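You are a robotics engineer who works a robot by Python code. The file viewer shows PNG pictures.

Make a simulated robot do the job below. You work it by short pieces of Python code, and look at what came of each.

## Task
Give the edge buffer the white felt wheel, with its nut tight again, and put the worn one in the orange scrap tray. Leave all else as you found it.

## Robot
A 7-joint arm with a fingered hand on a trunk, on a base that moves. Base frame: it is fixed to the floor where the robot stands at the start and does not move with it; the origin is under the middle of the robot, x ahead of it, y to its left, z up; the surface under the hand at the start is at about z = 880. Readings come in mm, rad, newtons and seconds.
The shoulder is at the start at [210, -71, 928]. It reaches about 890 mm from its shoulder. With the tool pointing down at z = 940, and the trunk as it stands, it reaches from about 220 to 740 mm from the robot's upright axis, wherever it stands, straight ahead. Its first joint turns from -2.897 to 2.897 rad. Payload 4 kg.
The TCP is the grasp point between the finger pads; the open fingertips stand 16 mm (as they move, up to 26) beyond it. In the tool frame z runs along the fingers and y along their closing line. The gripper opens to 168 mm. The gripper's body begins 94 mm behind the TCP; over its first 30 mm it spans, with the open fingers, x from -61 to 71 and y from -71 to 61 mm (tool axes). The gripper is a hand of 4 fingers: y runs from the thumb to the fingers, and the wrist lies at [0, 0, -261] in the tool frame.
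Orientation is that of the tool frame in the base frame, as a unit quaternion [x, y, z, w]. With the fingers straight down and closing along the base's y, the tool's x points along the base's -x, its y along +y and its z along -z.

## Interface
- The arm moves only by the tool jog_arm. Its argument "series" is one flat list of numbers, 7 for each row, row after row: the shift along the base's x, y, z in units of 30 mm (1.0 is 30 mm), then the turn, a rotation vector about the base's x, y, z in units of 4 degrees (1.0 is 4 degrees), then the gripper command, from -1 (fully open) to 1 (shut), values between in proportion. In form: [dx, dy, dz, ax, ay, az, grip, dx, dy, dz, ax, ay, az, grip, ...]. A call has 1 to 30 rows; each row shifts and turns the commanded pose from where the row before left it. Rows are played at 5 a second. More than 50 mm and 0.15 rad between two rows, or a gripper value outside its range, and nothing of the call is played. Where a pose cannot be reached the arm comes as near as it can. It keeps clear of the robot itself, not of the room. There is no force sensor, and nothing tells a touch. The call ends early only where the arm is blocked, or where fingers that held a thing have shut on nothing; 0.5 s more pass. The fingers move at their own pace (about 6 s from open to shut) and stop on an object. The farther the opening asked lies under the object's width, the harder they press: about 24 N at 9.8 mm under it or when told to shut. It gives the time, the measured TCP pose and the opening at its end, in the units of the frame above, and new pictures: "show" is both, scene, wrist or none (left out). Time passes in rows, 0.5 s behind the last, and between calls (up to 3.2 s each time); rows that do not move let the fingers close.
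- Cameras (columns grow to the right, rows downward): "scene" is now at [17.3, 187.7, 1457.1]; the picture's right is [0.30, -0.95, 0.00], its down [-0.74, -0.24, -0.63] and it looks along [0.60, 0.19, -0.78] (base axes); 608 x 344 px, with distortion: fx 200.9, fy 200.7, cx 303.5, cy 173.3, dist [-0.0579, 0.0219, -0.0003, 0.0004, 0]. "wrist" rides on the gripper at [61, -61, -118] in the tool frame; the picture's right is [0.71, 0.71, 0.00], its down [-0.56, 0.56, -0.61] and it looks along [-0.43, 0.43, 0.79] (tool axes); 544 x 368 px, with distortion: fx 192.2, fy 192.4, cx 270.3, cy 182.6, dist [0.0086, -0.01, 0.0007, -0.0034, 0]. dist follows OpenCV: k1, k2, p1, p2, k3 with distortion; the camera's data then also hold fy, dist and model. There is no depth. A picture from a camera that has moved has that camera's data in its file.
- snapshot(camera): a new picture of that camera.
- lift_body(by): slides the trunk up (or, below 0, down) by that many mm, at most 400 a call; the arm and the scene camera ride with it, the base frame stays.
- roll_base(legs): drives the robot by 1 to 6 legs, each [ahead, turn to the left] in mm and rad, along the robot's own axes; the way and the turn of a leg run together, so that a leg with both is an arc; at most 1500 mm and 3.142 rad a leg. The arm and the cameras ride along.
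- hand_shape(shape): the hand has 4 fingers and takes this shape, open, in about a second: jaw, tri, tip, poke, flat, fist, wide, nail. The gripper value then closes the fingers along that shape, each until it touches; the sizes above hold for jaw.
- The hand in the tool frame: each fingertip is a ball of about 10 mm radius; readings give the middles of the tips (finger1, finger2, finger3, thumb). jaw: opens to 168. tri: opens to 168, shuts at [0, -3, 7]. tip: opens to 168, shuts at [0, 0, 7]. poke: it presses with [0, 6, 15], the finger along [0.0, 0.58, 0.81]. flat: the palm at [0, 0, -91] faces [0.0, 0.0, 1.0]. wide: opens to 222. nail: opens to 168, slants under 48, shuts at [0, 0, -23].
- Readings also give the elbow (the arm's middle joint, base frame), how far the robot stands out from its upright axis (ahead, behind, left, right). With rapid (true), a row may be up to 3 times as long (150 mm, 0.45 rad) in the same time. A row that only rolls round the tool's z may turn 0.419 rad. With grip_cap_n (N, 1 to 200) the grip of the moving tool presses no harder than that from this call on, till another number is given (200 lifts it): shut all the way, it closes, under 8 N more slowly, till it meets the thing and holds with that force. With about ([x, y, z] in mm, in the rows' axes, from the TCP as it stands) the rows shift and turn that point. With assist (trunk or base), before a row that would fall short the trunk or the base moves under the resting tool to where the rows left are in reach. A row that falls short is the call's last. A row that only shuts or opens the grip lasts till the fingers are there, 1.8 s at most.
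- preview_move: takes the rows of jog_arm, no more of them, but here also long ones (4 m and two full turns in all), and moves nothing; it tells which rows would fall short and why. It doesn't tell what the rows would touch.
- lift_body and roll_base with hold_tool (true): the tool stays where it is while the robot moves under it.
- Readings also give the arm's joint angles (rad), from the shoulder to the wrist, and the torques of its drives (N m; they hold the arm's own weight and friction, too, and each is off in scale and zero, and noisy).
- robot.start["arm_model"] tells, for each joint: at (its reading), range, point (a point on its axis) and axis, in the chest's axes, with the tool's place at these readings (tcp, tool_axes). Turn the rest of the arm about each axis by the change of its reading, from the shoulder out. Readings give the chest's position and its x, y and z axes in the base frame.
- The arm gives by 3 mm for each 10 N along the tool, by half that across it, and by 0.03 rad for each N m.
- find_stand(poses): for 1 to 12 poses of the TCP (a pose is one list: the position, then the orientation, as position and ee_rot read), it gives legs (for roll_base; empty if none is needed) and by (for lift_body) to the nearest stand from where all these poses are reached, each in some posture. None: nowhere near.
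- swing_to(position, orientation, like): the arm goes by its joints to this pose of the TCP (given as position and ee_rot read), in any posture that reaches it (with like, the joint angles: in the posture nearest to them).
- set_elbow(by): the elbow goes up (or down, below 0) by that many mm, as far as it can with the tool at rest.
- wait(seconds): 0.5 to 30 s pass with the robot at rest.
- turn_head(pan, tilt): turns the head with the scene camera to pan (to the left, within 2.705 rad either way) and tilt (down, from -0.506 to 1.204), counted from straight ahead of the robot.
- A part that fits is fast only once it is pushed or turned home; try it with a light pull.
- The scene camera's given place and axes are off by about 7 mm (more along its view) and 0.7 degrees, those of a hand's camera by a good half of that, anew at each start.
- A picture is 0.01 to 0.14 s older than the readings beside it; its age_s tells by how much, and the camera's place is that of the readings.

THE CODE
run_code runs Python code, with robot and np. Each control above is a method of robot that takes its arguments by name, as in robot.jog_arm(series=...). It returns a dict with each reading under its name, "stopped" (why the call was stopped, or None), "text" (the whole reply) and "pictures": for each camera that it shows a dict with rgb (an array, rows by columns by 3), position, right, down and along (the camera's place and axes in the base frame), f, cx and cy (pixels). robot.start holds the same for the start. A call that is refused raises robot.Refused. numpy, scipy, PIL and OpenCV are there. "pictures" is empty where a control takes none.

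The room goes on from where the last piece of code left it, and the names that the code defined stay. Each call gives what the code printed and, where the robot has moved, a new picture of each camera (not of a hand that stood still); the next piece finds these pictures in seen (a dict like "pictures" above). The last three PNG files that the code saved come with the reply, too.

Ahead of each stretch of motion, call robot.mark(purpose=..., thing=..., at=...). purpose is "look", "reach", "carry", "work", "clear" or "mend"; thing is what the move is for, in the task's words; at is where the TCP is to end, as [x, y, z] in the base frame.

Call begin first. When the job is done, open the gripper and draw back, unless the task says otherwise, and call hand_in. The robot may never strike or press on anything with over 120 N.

Request:
begin()

```text
The code runs in /workdir/runs/start0.
t: 0.0
position: [491.0, -137.8, 1047.9]
ee_rot: [0.0, 1.0, -0.001, 0.0]
grip_width: 167.9
shape: jaw
fingertips: [[92.7, -0.4, 7.3], [-0.7, 93.9, 7.3], [-92.9, -0.8, 7.2], [0.2, -92.3, 7.5]]
joint angles: [0.443, -0.106, -0.108, 1.679, -0.414, 1.571, -1.494]
joint torques: [0.5, 1.79, -7.2, -6.01, -0.09, 0.12, -0.07]
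elbow: [215.5, -72.6, 1275.0]
trunk travel left (down, up): [-492.0, 98.0]
robot x, y, heading: [1.5, -1.8, 0.002]
stands out: [596.0, 262.0, 267.0, 267.0]
chest position: [0.4, 0.5, 1007.6]
chest axes: [[1.0, 0.0, 0.0], [0.0, 1.0, 0.0], [0.0, 0.0, 1.0]]
head pan, tilt: [0.309, 0.892]
at 0 s; pictures: scene, wrist
```

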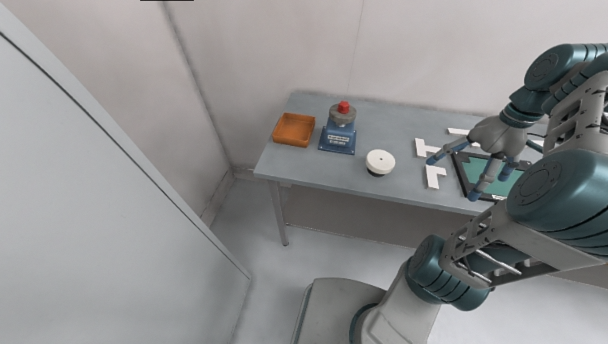

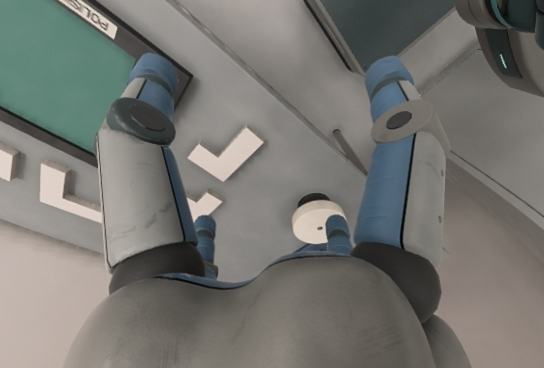

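```python
from PIL import Image
import cv2
print(robot.start.keys())
print(robot.start['text'])
print(robot.start['arm_model'])
p=robot.start['pictures']['scene']
print({k:v for k,v in p.items() if k!='rgb'})
def crop(p,box,s,name):
    im=Image.fromarray(np.array(p['rgb']).astype('uint8')).crop(box)
    im=im.resize((im.width*s,im.height*s),Image.BICUBIC); im.save(name)
crop(p,(260,80,410,190),8,'a.png')
crop(p,(400,90,560,220),7,'b.png')
crop(robot.start['pictures']['wrist'],(0,0,544,368),2,'c.png')
```

```text
dict_keys(['stopped', 'text', 't', 'position', 'ee_rot', 'grip_width', 'shape', 'fingertips', 'joint angles', 'joint torques', 'elbow', 'trunk travel left (down, up)', 'robot x, y, heading', 'stands out', 'chest position', 'chest axes', 'head pan, tilt', 'pictures', 'arm_model'])
t: 0.0
position: [491.0, -137.8, 1047.9]
ee_rot: [0.0, 1.0, -0.001, 0.0]
grip_width: 167.9
shape: jaw
fingertips: [[92.7, -0.4, 7.3], [-0.7, 93.9, 7.3], [-92.9, -0.8, 7.2], [0.2, -92.3, 7.5]]
joint angles: [0.443, -0.106, -0.108, 1.679, -0.414, 1.571, -1.494]
joint torques: [0.5, 1.79, -7.2, -6.01, -0.09, 0.12, -0.07]
elbow: [215.5, -72.6, 1275.0]
trunk travel left (down, up): [-492.0, 98.0]
robot x, y, heading: [1.5, -1.8, 0.002]
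stands out: [596.0, 262.0, 267.0, 267.0]
chest position: [0.4, 0.5, 1007.6]
chest axes: [[1.0, 0.0, 0.0], [0.0, 1.0, 0.0], [0.0, 0.0, 1.0]]
head pan, tilt: [0.309, 0.892]
{'at': [0.44296, -0.10716, -0.10769, 1.67848, -0.41329, 1.5708, -1.4933], 'range': [[-2.86234, 2.86234], [-2.35619, 2.35619], [-1.46608, 2.05949], [0.03491, 2.56563], [-1.46608, 1.46608], [-2.00713, 2.00713], [-3.00197, 3.00197]], 'point': [[60.0, 0.0, -159.7], [210.0, -71.1, -79.7], [210.0, -71.1, 0.1], [217.1, -73.6, 264.7], [416.8, -143.3, 300.6], [491.5, -137.5, 300.6], [491.5, -137.5, 230.6]], 'axis': [[0.0, 0.0, -1.0], [0.0, 0.0, -1.0], [0.3295, 0.9442, 0.0], [0.3295, 0.9442, 0.0], [0.0, 0.0, -1.0], [-0.0774, 0.997, 0.0], [0.0001, 0.0, -1.0]], 'slides': [False, False, False, False, False, False, False], 'tcp': [491.5, -137.5, 39.9], 'tool_axes': [[-1.0, 0.0, -0.0001], [0.0, 1.0, 0.0], [0.0001, 0.0, -1.0]]}
{'position': array([  17.3,  187.7, 1457.1]), 'right': array([ 0.3035, -0.9528,  0.    ]), 'down': array([-0.7414, -0.2362, -0.6282]), 'along': array([ 0.5985,  0.1907, -0.7781]), 'f': 200.9, 'cx': 303.5, 'cy': 173.3, 'fy': 200.7, 'dist': array([-0.0579,  0.0219, -0.0003,  0.0004,  0.    ]), 'model': 'radial', 'age_s': 0.046}
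at 0 s; pictures: a.png, b.png, c.png
```

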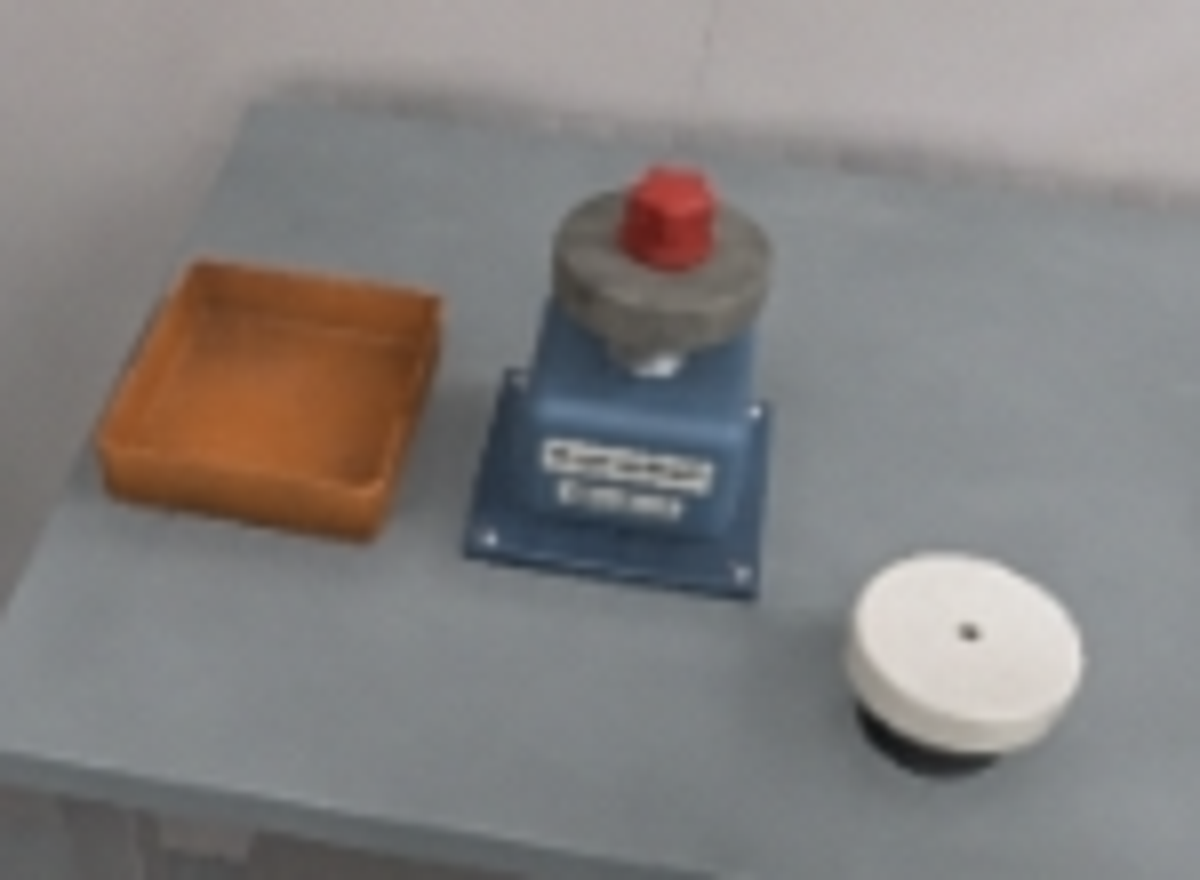

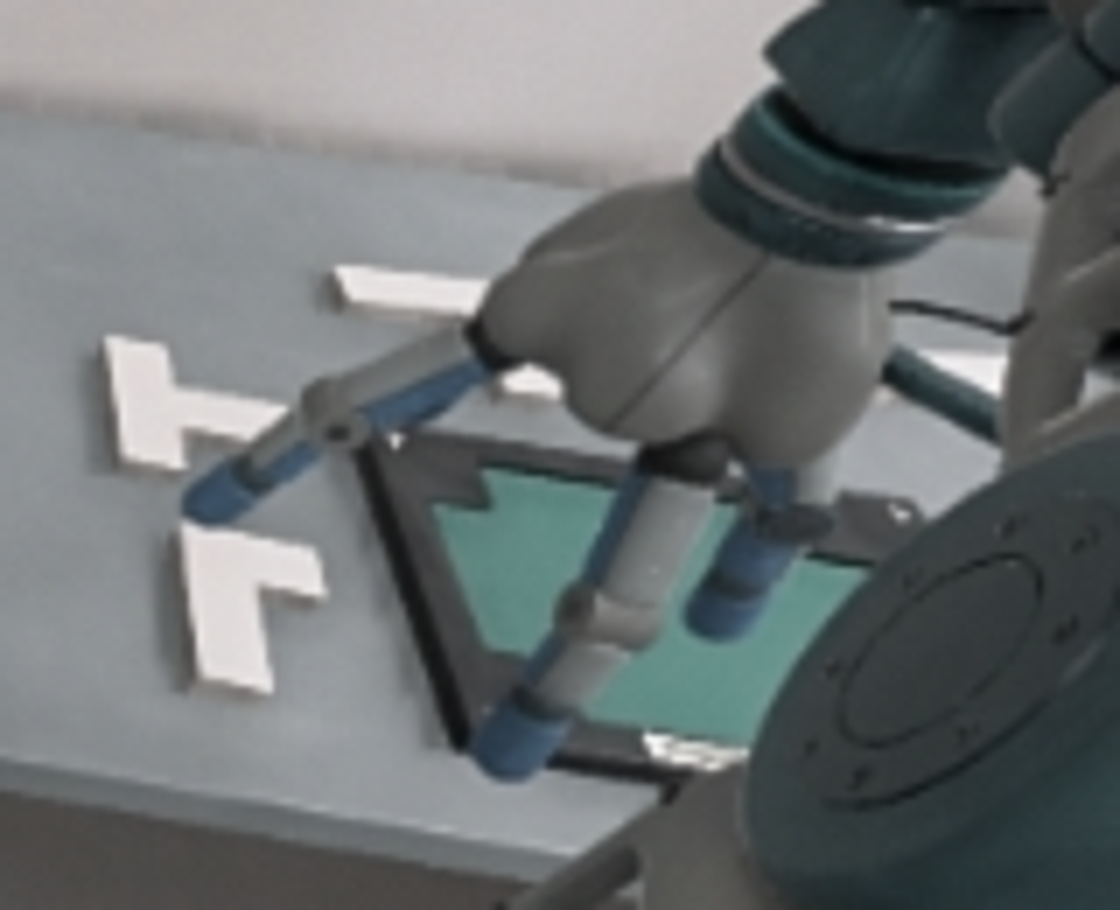

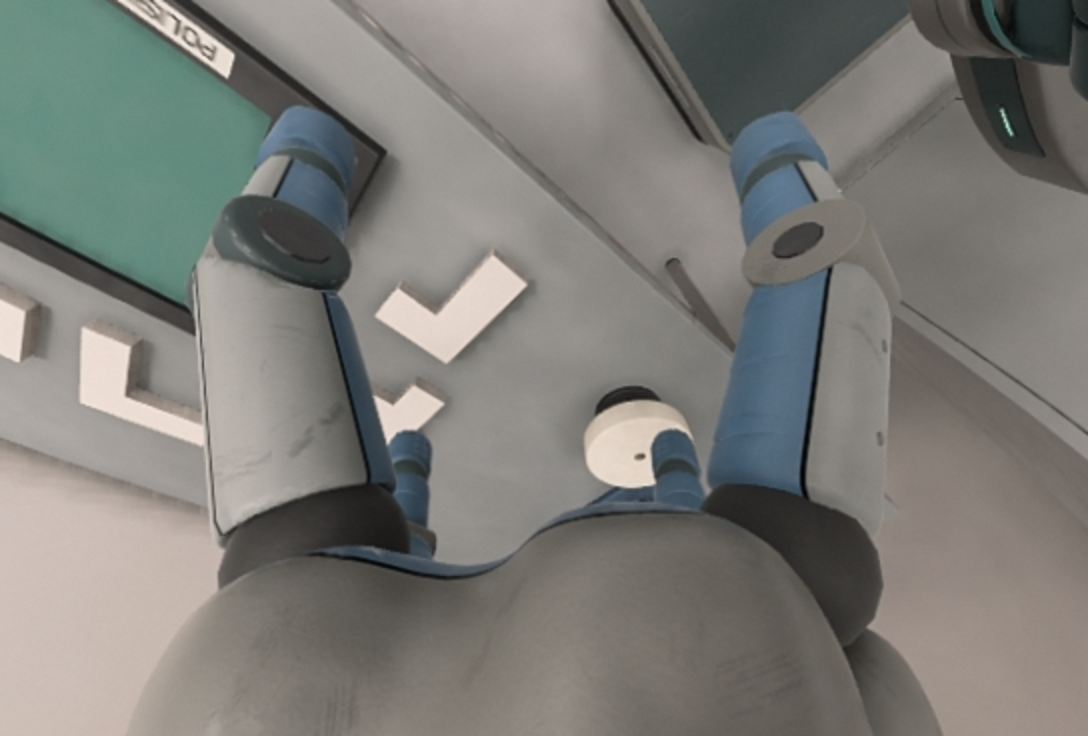

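```python
from scipy.spatial.transform import Rotation as Rot
from scipy.optimize import least_squares
np.set_printoptions(precision=3,suppress=True,linewidth=160)
def K(p): return np.array([[p['f'],0,p['cx']],[0,p.get('fy',p['f']),p['cy']],[0,0,1.]])
def RR(p):
    M=np.array([p['right'],p['down'],p['along']],float); u,s,vt=np.linalg.svd(M); return u@vt
def ray(p,u,v):
    x=cv2.undistortPointsIter(np.array([[[u,v]]],float),K(p),np.array(p['dist'],float),None,None,(3,100,1e-9))[0,0]
    d=RR(p).T@np.array([x[0],x[1],1]); return d/np.linalg.norm(d)
def onz(p,u,v,z):
    d=ray(p,u,v); o=np.array(p['position'],float); return o+d*(z-o[2])/d[2]
def proj(p,P):
    P=np.atleast_2d(np.array(P,float)); X=(P-np.array(p['position']))@RR(p).T
    return cv2.projectPoints(X,np.zeros(3),np.zeros(3),K(p),np.array(p['dist'],float))[0][:,0]
def tri(obs):
    A=np.zeros((3,3));b=np.zeros(3)
    for p,u,v in obs:
        d=ray(p,u,v);M=np.eye(3)-np.outer(d,d);A+=M;b+=M@np.array(p['position'])
    X=np.linalg.solve(A,b); return X,[proj(p,X)[0]-[u,v] for p,u,v in obs]
def avg(cam,n=8):
    ps=[robot.snapshot(camera=cam)['pictures'][cam] for i in range(n)]
    q=dict(ps[-1]); q['rgb']=np.mean([x['rgb'].astype(float) for x in ps],0); return q
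def crop(p,box,s,name,pts=None,gain=1,grid=10):
    a=np.clip(np.array(p['rgb'],np.float32)[box[1]:box[3],box[0]:box[2]]*gain,0,255)
    a=np.clip(cv2.resize(a,None,fx=s,fy=s,interpolation=cv2.INTER_CUBIC),0,255).astype('uint8').copy()
    if grid:
        for x in range(-(-box[0]//grid)*grid,box[2],grid):
            X=int((x-box[0]+.5)*s); cv2.line(a,(X,0),(X,8),(255,255,0),1); cv2.putText(a,str(x),(X-12,20),0,.4,(255,255,0),1)
        for y in range(-(-box[1]//grid)*grid,box[3],grid):
            Y=int((y-box[1]+.5)*s); cv2.line(a,(0,Y),(8,Y),(255,255,0),1); cv2.putText(a,str(y),(10,Y+4),0,.4,(255,255,0),1)
    if pts is not None:
        for u,v in pts:
            if abs(u)<5000 and abs(v)<5000: cv2.circle(a,(int((u-box[0]+.5)*s),int((v-box[1]+.5)*s)),1,(0,255,0),-1)
    Image.fromarray(a).save(name)
r=robot.snapshot(camera='scene'); print(r['text'])
S0=avg('scene',12); W0=avg('wrist',6)
print(robot.snapshot(camera='scene')['text'])
crop(S0,(312,94,368,160),16,'a.png')
crop(S0,(358,142,402,182),20,'b.png')
crop(W0,(280,180,360,260),12,'c.png')
for n,(u,v) in dict(tblFL=(254,173),tblBL=(291,92),plateFL=(318,149),plateFR=(354,154),plateBR=(356,130),plateBL=(323,126),trayFL=(273,141),trayFR=(307,147)).items(): print(n,onz(S0,u,v,880))
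print(tri([(S0,380.6,158.5),(W0,319.7,227.8)]))
```

```text
taken
taken
tblFL [406.817 504.543 880.   ]
tblBL [994.158 571.93  880.   ]
plateFL [601.253 311.404 880.   ]
plateFR [617.881 166.034 880.   ]
plateBR [771.961 180.019 880.   ]
plateBL [753.767 328.638 880.   ]
trayFL [590.328 506.537 880.   ]
trayFR [598.833 357.789 880.   ]
(array([570.108,  72.729, 932.726]), [array([ 0.   , -0.008]), array([ 0.005, -0.015])])
at 0 s; pictures: a.png, b.png, c.png
```

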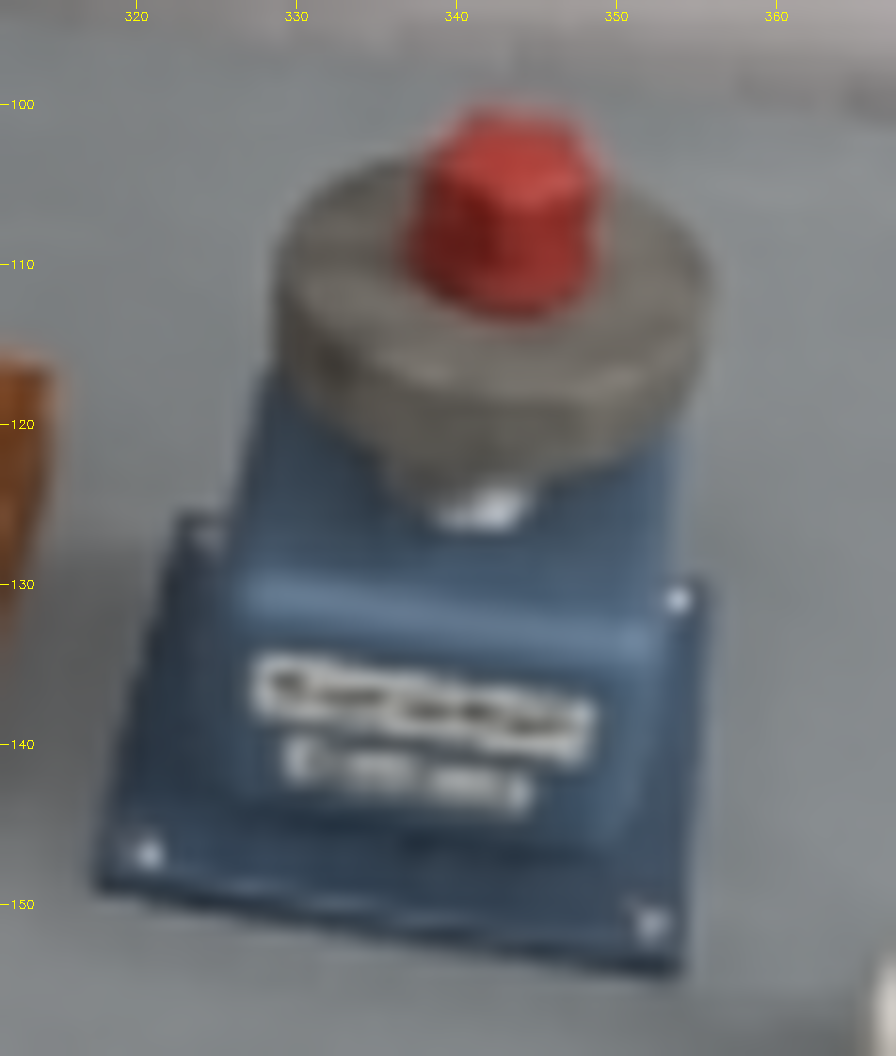

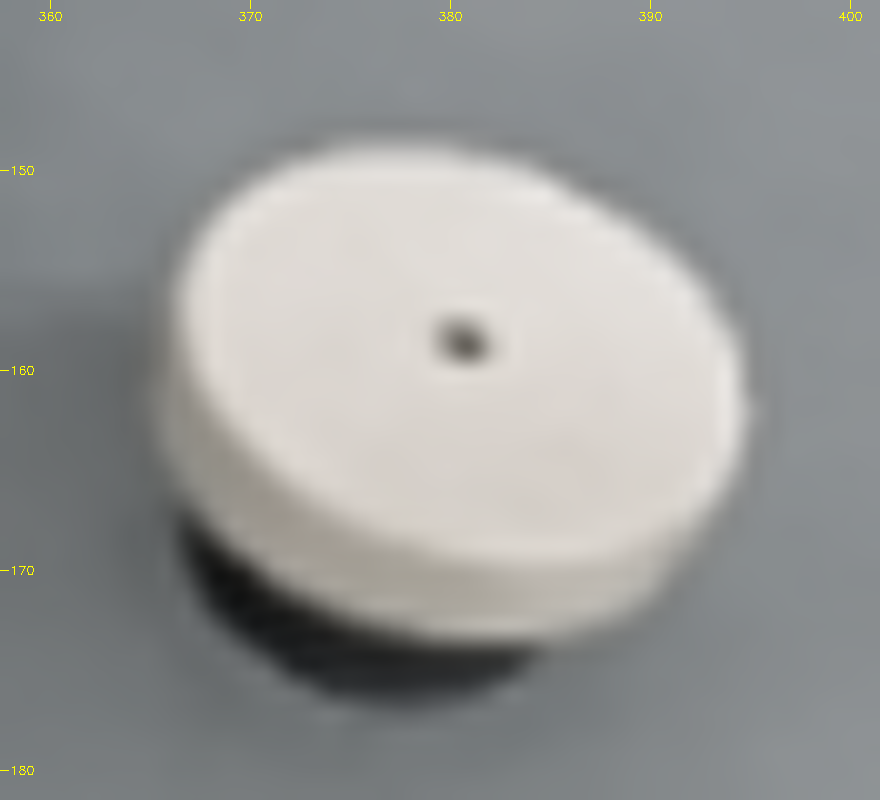

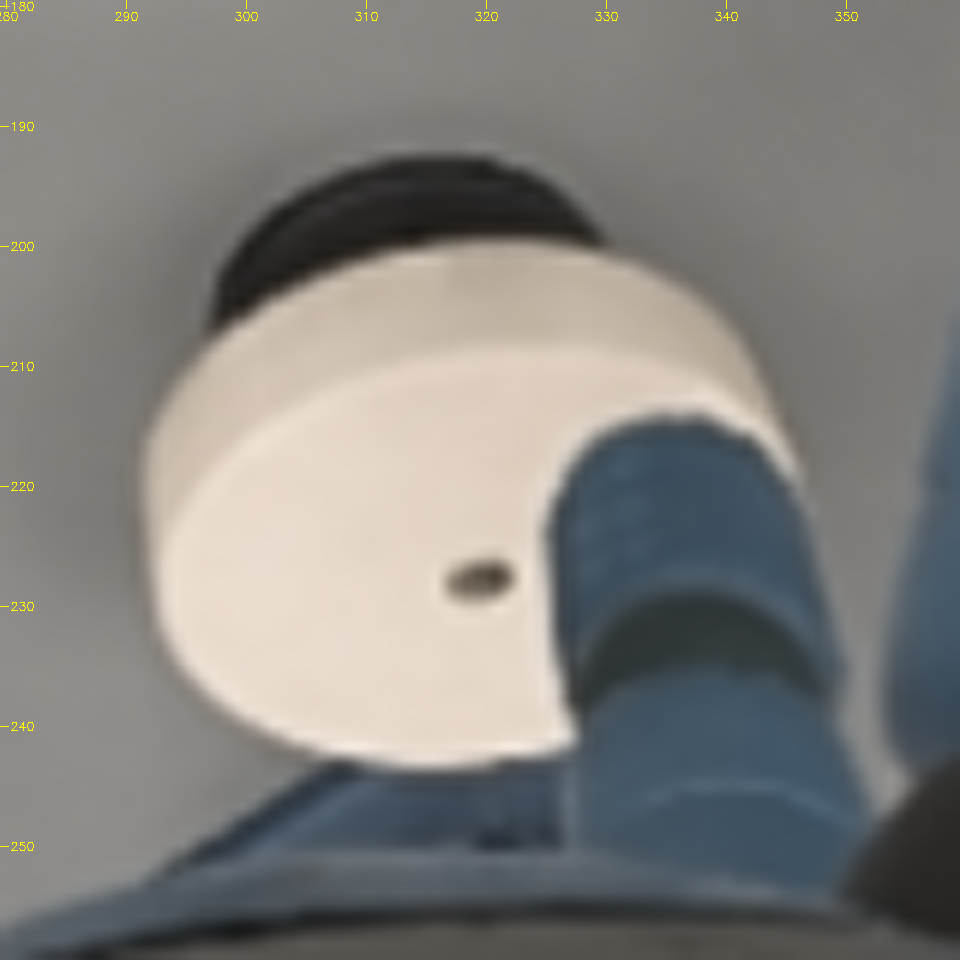

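```python
crop(S0,(200,80,608,344),3,'a.png',grid=20)
crop(S0,(266,106,322,152),16,'b.png')
for z in (1020,1030,1040,1050,1060): print(z,onz(S0,343.6,103.2,z))
for z in (1000,1010,1020): print('wheel',z,onz(S0,342.5,110.3,z),onz(S0,329,109,z),onz(S0,356,112,z))
print('front edge',onz(S0,254,173,880),onz(S0,350,190,880),onz(S0,470,210.5,880),onz(W0,170,0,880),onz(W0,365,180,880))
print('cabinet foot',onz(S0,252,278,0),onz(S0,230,340,0),'leg',onz(S0,285,245,0))
print('tray',onz(S0,293,131,885))
q=[0,1,0,0]
poses=[[686,246,1030]+q,[686,246,1110]+q,[668,440,915]+q,[668,440,1000]+q,[570,73,925]+q]
print(robot.find_stand(poses=poses)['text'])
```

```text
1020 [ 740.08   252.151 1020.   ]
1030 [ 723.544  250.676 1030.   ]
1040 [ 707.009  249.202 1040.   ]
1050 [ 690.473  247.727 1050.   ]
1060 [ 673.937  246.253 1060.   ]
wheel 1000 [ 721.085  250.077 1000.   ] [ 713.214  302.972 1000.   ] [ 726.354  197.355 1000.   ]
wheel 1010 [ 705.688  248.713 1010.   ] [ 697.989  300.451 1010.   ] [ 710.842  197.143 1010.   ]
wheel 1020 [ 690.292  247.348 1020.   ] [ 682.764  297.929 1020.   ] [ 695.33   196.932 1020.   ]
front edge [406.817 504.543 880.   ] [439.136 152.755 880.   ] [ 477.262 -242.146  880.   ] [ 487.776 -294.383  880.   ] [458.951  80.74  880.   ]
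cabinet foot [181.427 599.277   0.   ] [-153.863  573.171    0.   ] leg [457.396 469.333   0.   ]
tray [672.642 445.249 885.   ]
legs: [[0.0, 0.588], [270.4, 0.0], [0.0, -0.326]]
by: 0.0
at 0 s; pictures: scene, wrist, a.png, b.png
```

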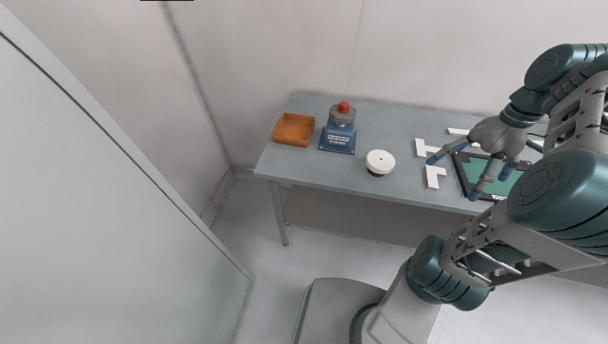

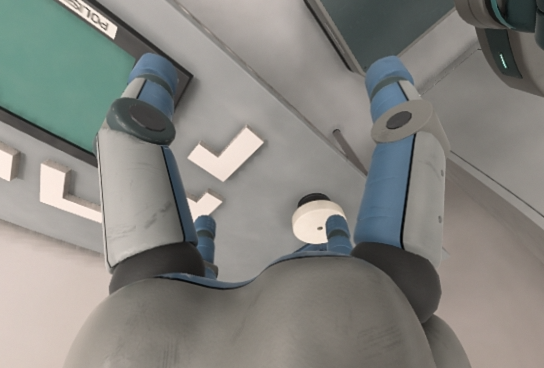

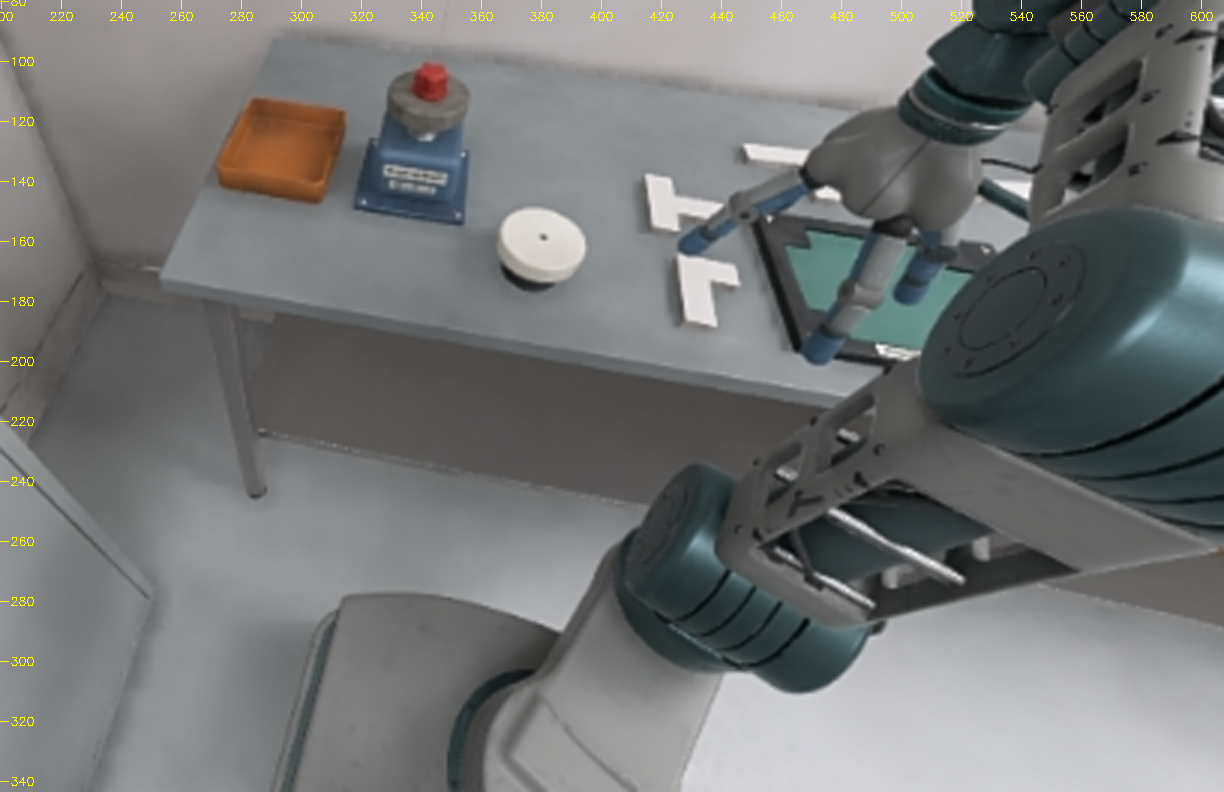

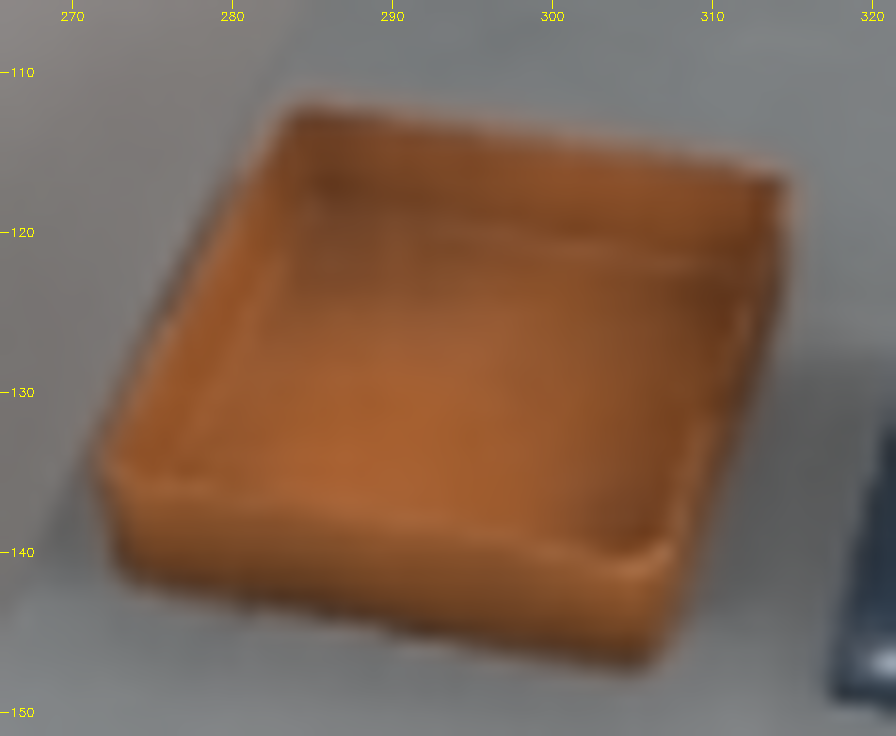

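```python
robot.mark(purpose='reach',thing='nut of the edge buffer',at=[491,139,1048])
r=robot.roll_base(legs=[[0,0.55]]); print(r['text'])
if r['stopped'] is None:
    r=robot.roll_base(legs=[[125,0]],hold_tool=True); print(r['text'])
S1=avg('scene',12); W1=avg('wrist',6)
print({k:v for k,v in S1.items() if k!='rgb'})
u,v=proj(S1,[686,246,970])[0].astype(int)
crop(S1,(u-45,v-40,u+45,v+40),12,'a.png')
crop(W1,(0,0,544,368),2,'b.png',grid=20)
```

```text
t: 2.0
position: [492.2, 133.7, 1047.6]
ee_rot: [-0.266, 0.964, 0.0, 0.0]
grip_width: 167.9
shape: jaw
fingertips: [[92.7, -0.4, 7.3], [-0.7, 93.9, 7.3], [-92.9, -0.8, 7.2], [0.2, -92.3, 7.5]]
joint angles: [0.443, -0.106, -0.106, 1.679, -0.414, 1.571, -1.494]
joint torques: [0.61, 2.0, -7.26, -5.98, -0.17, 0.03, -0.05]
elbow: [224.6, 48.6, 1273.5]
trunk travel left (down, up): [-492.0, 98.0]
robot x, y, heading: [0.9, 0.1, 0.539]
stands out: [597.0, 257.0, 267.0, 267.0]
chest position: [0.5, 0.5, 1007.6]
chest axes: [[0.8585, 0.5128, -0.0001], [-0.5128, 0.8585, 0.0], [0.0001, 0.0, 1.0]]
head pan, tilt: [0.309, 0.892]
t: 5.6
position: [492.6, 133.2, 1048.1]
ee_rot: [-0.266, 0.964, 0.0, 0.0]
grip_width: 167.9
shape: jaw
fingertips: [[92.7, -0.4, 7.3], [-0.7, 93.9, 7.3], [-92.9, -0.8, 7.2], [0.2, -92.3, 7.5]]
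joint angles: [1.237, -1.084, -0.183, 1.754, -0.892, 1.573, -0.834]
joint torques: [0.73, 1.6, -5.78, -5.36, -0.17, 0.11, -0.02]
elbow: [273.2, -16.2, 1272.1]
trunk travel left (down, up): [-492.0, 98.0]
robot x, y, heading: [106.9, 62.2, 0.54]
stands out: [472.0, 258.0, 267.0, 267.0]
chest position: [106.9, 63.9, 1007.6]
chest axes: [[0.8593, 0.5116, -0.0004], [-0.5116, 0.8593, 0.0001], [0.0004, 0.0001, 1.0]]
head pan, tilt: [0.309, 0.892]
{'position': array([  26.2,  234. , 1456.8]), 'right': array([ 0.748, -0.663, -0.   ]), 'down': array([-0.516, -0.582, -0.628]), 'along': array([ 0.416,  0.47 , -0.778]), 'f': 200.9, 'cx': 303.5, 'cy': 173.3, 'fy': 200.7, 'dist': array([-0.058,  0.022, -0.   ,  0.   ,  0.   ]), 'model': 'radial', 'age_s': 0.04}
at 6 s; pictures: scene, wrist, a.png, b.png
```

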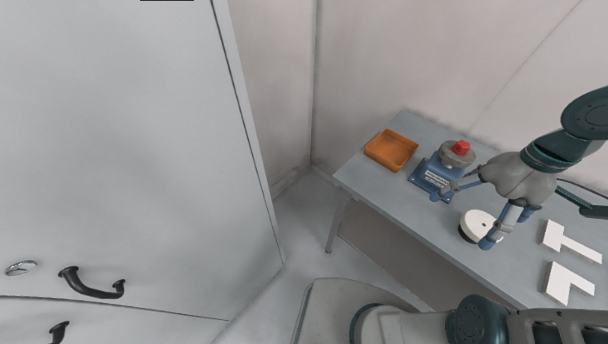

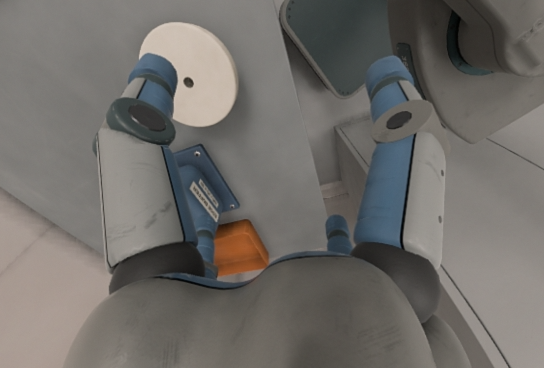

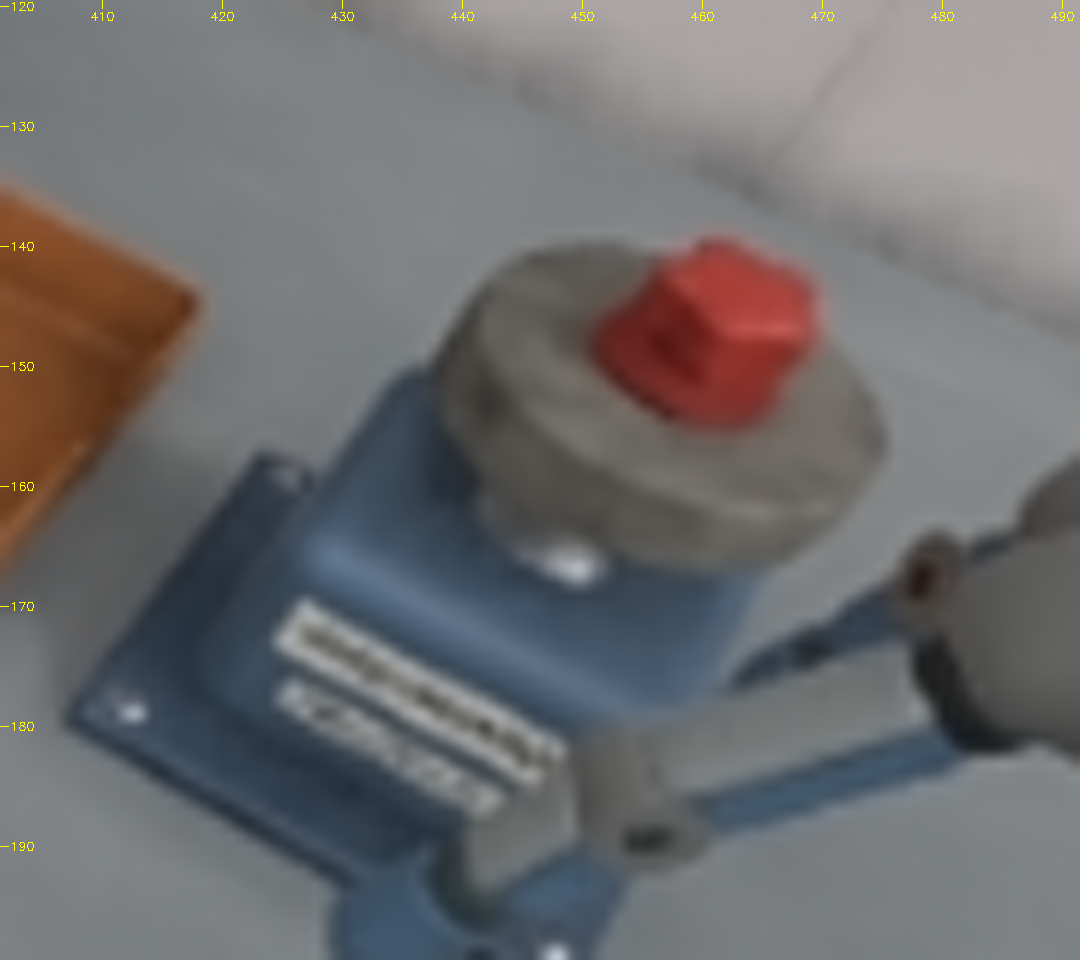

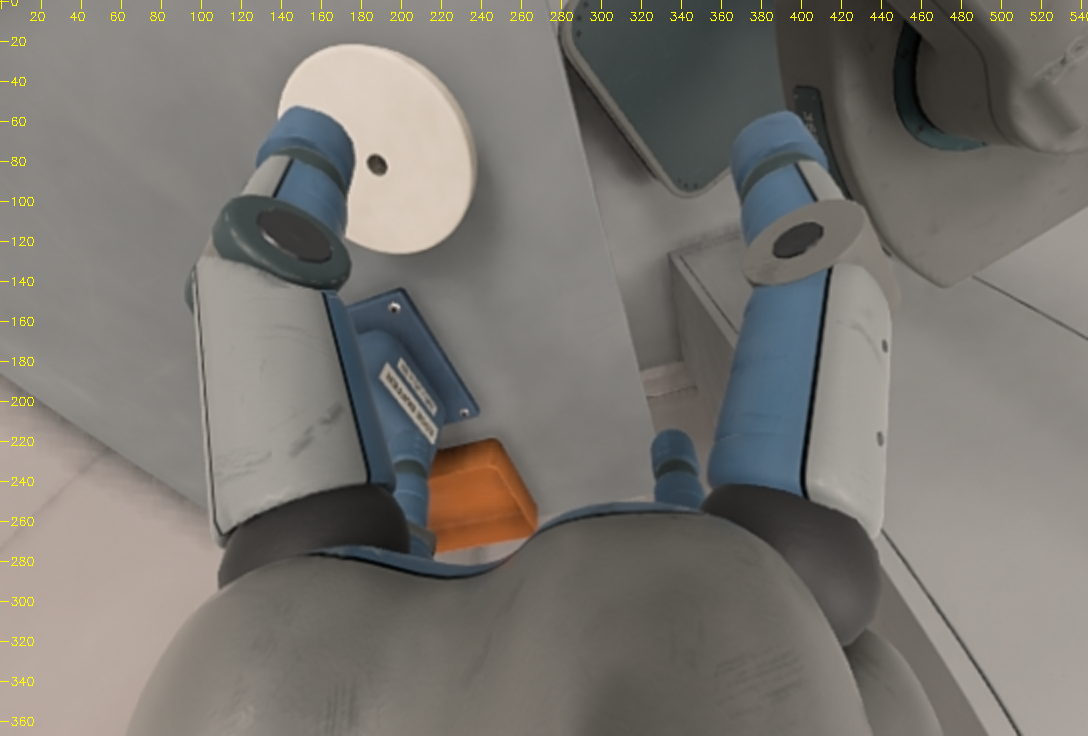

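```python
def rect(p,O,ex,ey,w,h,s):
    xs,ys=np.meshgrid((np.arange(int(w*s))+.5)/s-w/2,(np.arange(int(h*s))+.5)/s-h/2)
    P=np.array(O,float)+xs[...,None]*np.array(ex,float)+ys[...,None]*np.array(ey,float)
    uv=proj(p,P.reshape(-1,3)).reshape(xs.shape+(2,)).astype(np.float32)
    return np.clip(cv2.remap(np.array(p['rgb'],np.float32),uv[...,0],uv[...,1],cv2.INTER_LANCZOS4),0,255).astype('uint8')
Image.fromarray(rect(W1,[630,240,925],[.1,-.995,0],[0,0,-1],130,80,6)).save('a.png')
crop(W1,(165,135,250,230),11,'b.png')
print(tri([(S0,380.6,158.5),(W0,319.5,227.9),(W1,187.7,81.7)]))
print(tri([(W0,319.5,227.9),(W1,187.7,81.7)]))
print('FL',tri([(S0,317.2,149),(S1,406.8,179.5),(W1,239.5,206.5)]))
print('FR',tri([(S0,354.2,154.5),(W1,200,142.7)]))
Image.fromarray(np.hstack([rect(p,[686,246,1052],[0,-1,0],[-1,0,0],120,120,5) for p in (S0,S1)])).save('c.png')
```

```text
(array([569.914,  71.052, 933.216]), [array([0.509, 0.041]), array([-0.188, -0.361]), array([0.893, 2.179])])
(array([568.488,  68.624, 936.268]), [array([-0.005,  0.004]), array([ 0.012, -0.002])])
FL (array([605.592, 313.924, 874.686]), [array([0.412, 0.096]), array([-0.245, -0.88 ]), array([ 0.636, -0.898])])
FR (array([623.669, 163.465, 870.358]), [array([0.183, 0.33 ]), array([-0.297,  0.869])])
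at 6 s; pictures: a.png, b.png, c.png
```

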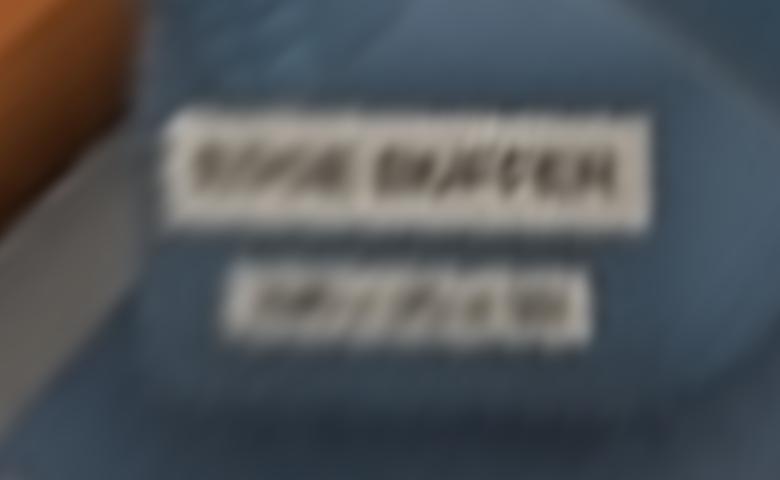

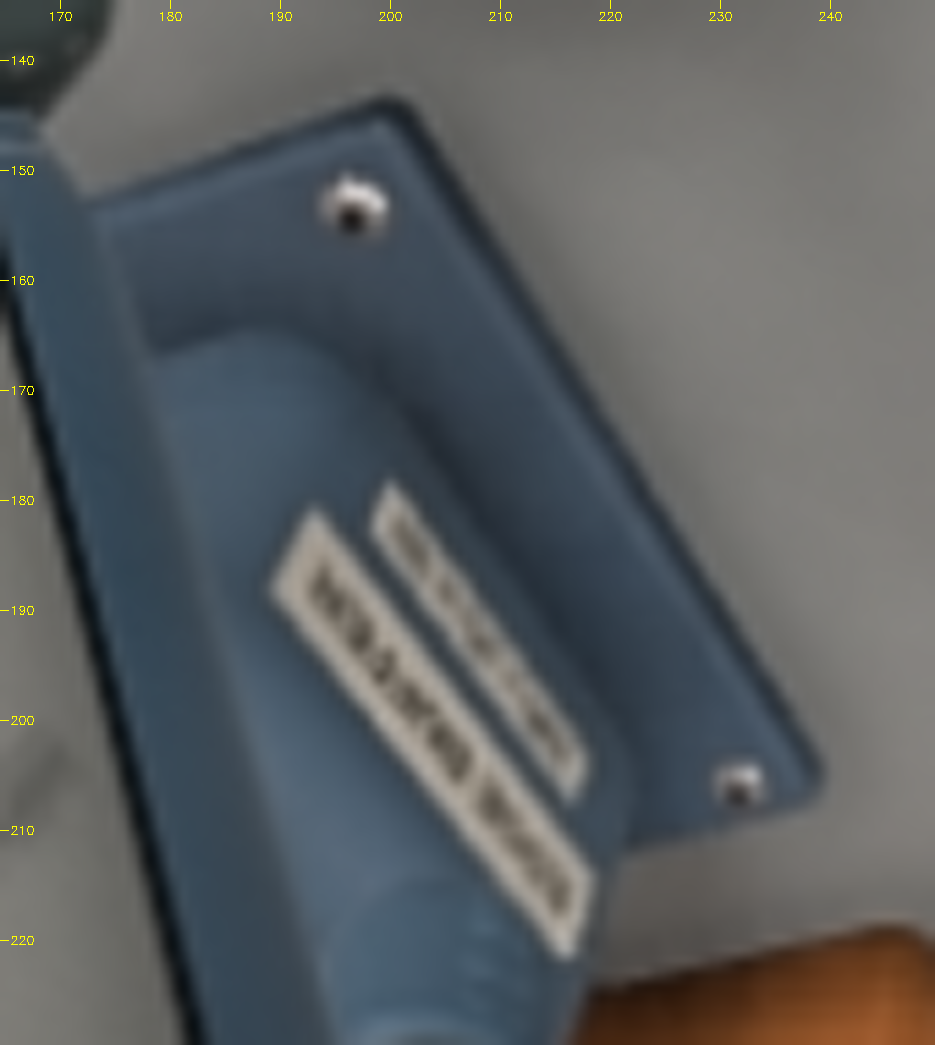

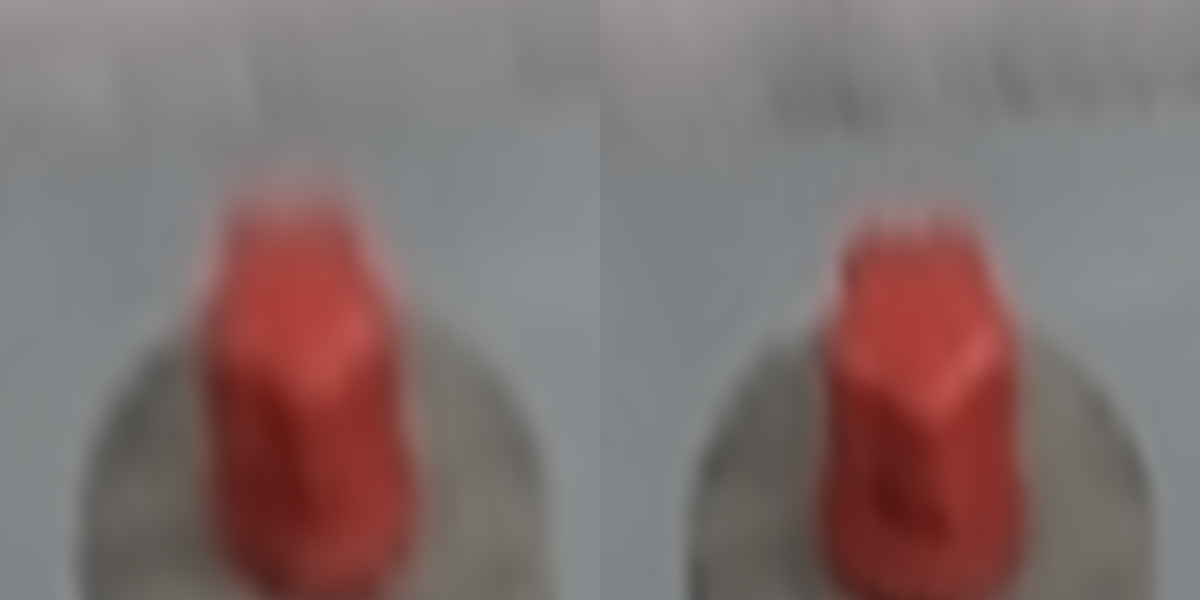

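```python
def Rz(psi): return Rot.from_euler('z',psi,degrees=True)*Rot.from_quat([0,1,0,0])
def yaw(r):
    M=(Rot.from_quat(r['ee_rot'])*Rot.from_quat([0,1,0,0]).inv()).as_matrix(); return np.degrees(np.arctan2(M[1,0],M[0,0]))
def G(w): return float(np.clip(1-2*w/168.,-1,1))
LOG=[]
def rep(r):
    global last
    last=r; LOG.append(r)
    Rm=Rot.from_quat(r['ee_rot'])
    print('t',r['t'],'stop',r['stopped'],'pos',r['position'],'yaw %.2f'%yaw(r),'z',Rm.apply([0,0,1]),'w',r['grip_width'])
    print('   tips',np.array(r['fingertips']).tolist()); print('   q',r['joint angles'],'tau',r['joint torques'],'trunk',r['trunk travel left (down, up)'])
cmd={}
def rows_to(pos=None,psi=None,w=None,step=25,dang=8,n=None,c=None):
    c=cmd if c is None else c
    pos=c['p'] if pos is None else np.array(pos,float); psi=c['psi'] if psi is None else psi; w=c['w'] if w is None else w
    d=pos-c['p']; a=psi-c['psi']
    if n is None: n=int(max(1,np.ceil(np.linalg.norm(d)/step),np.ceil(abs(a)/dang)))
    rows=[[*(d/n/30),0,0,a/n/4,G(w)] for i in range(n)]
    c.update(p=pos.copy(),psi=psi,w=w); return rows
def play(rows,show=None):
    r=robot.jog_arm(series=[float(x) for row in rows for x in row]); rep(r); print('   cmd',cmd); return r
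def prev(rows): print(robot.preview_move(series=[float(x) for row in rows for x in row])['text'])
robot.mark(purpose='reach',thing='nut of the edge buffer',at=[686,246,1100])
r=robot.lift_body(by=95); rep(r)
cmd.update(p=np.array(r['position'],float),psi=yaw(r),w=168)
c=dict(cmd); prev(rows_to([640,220,1120],-90,c=c)+rows_to([686,246,1100],-200,c=c))
```

```text
t 7.3 stop None pos [491.1, 131.9, 1142.3] yaw 30.85 z [ 0.002  0.001 -1.   ] w 167.9
   tips [[92.7, -0.4, 7.3], [-0.7, 93.9, 7.3], [-92.9, -0.8, 7.2], [0.2, -92.3, 7.5]]
   q [1.243, -1.089, -0.183, 1.752, -0.887, 1.571, -0.838] tau [0.82, 1.32, -5.52, -5.91, -0.17, 0.13, -0.05] trunk [-587.0, 3.0]
every row is in reach
fingertips at the last pose, as now bent (base frame): [[774.0, 216.0, 1094.0], [655.0, 160.0, 1094.0], [599.0, 280.0, 1094.0], [719.0, 335.0, 1094.0]]
at 7 s; pictures: scene, wrist
```

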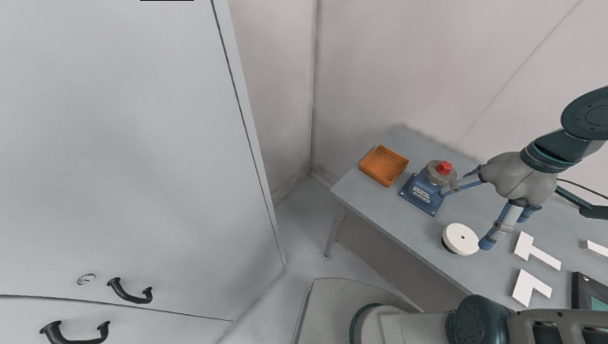

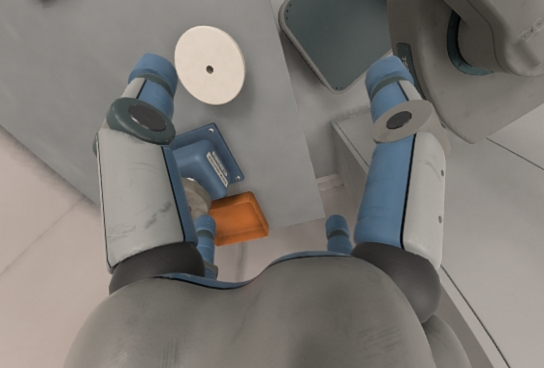

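```python
def pics(n=5):
    s,w=avg('scene',n),avg('wrist',n); w['r']=last; s['r']=last; return s,w
S2,W2=pics()
play(rows_to([630,214,1115],-60)); S3,W3=pics()
play(rows_to([686,246,1095],-150)); S4,W4=pics()
crop(W3,(0,0,544,368),2,'a.png',grid=20)
crop(W4,(170,30,370,230),5,'b.png',grid=20)
Image.fromarray(np.hstack([rect(p,[686,246,1052],[0,-1,0],[-1,0,0],120,120,5) for p in (W3,W4)])).save('c.png')
```

```text
t 10.3 stop None pos [631.3, 215.8, 1114.6] yaw -60.10 z [ 0.002 -0.001 -1.   ] w 167.9
   tips [[92.7, -0.4, 7.3], [-0.7, 93.9, 7.3], [-92.9, -0.8, 7.2], [0.2, -92.3, 7.5]]
   q [0.208, 0.112, -0.007, 1.667, 0.033, 1.48, -0.337] tau [0.86, 1.58, -8.47, -6.08, -0.05, 0.17, -0.09] trunk [-587.0, 3.0]
   cmd {'p': array([ 630.,  214., 1115.]), 'psi': -60, 'w': 168}
t 13.2 stop None pos [687.3, 248.3, 1095.1] yaw -150.09 z [-0.004  0.001 -1.   ] w 167.9
   tips [[92.7, -0.4, 7.3], [-0.7, 93.9, 7.3], [-92.9, -0.8, 7.2], [0.2, -92.3, 7.5]]
   q [-0.009, 0.38, 0.274, 1.389, -0.014, 1.484, 1.229] tau [0.07, 1.72, -12.44, -5.78, -0.19, 0.03, -0.07] trunk [-587.0, 3.0]
   cmd {'p': array([ 686.,  246., 1095.]), 'psi': -150, 'w': 168}
at 13 s; pictures: scene, wrist, a.png, b.png, c.png
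```

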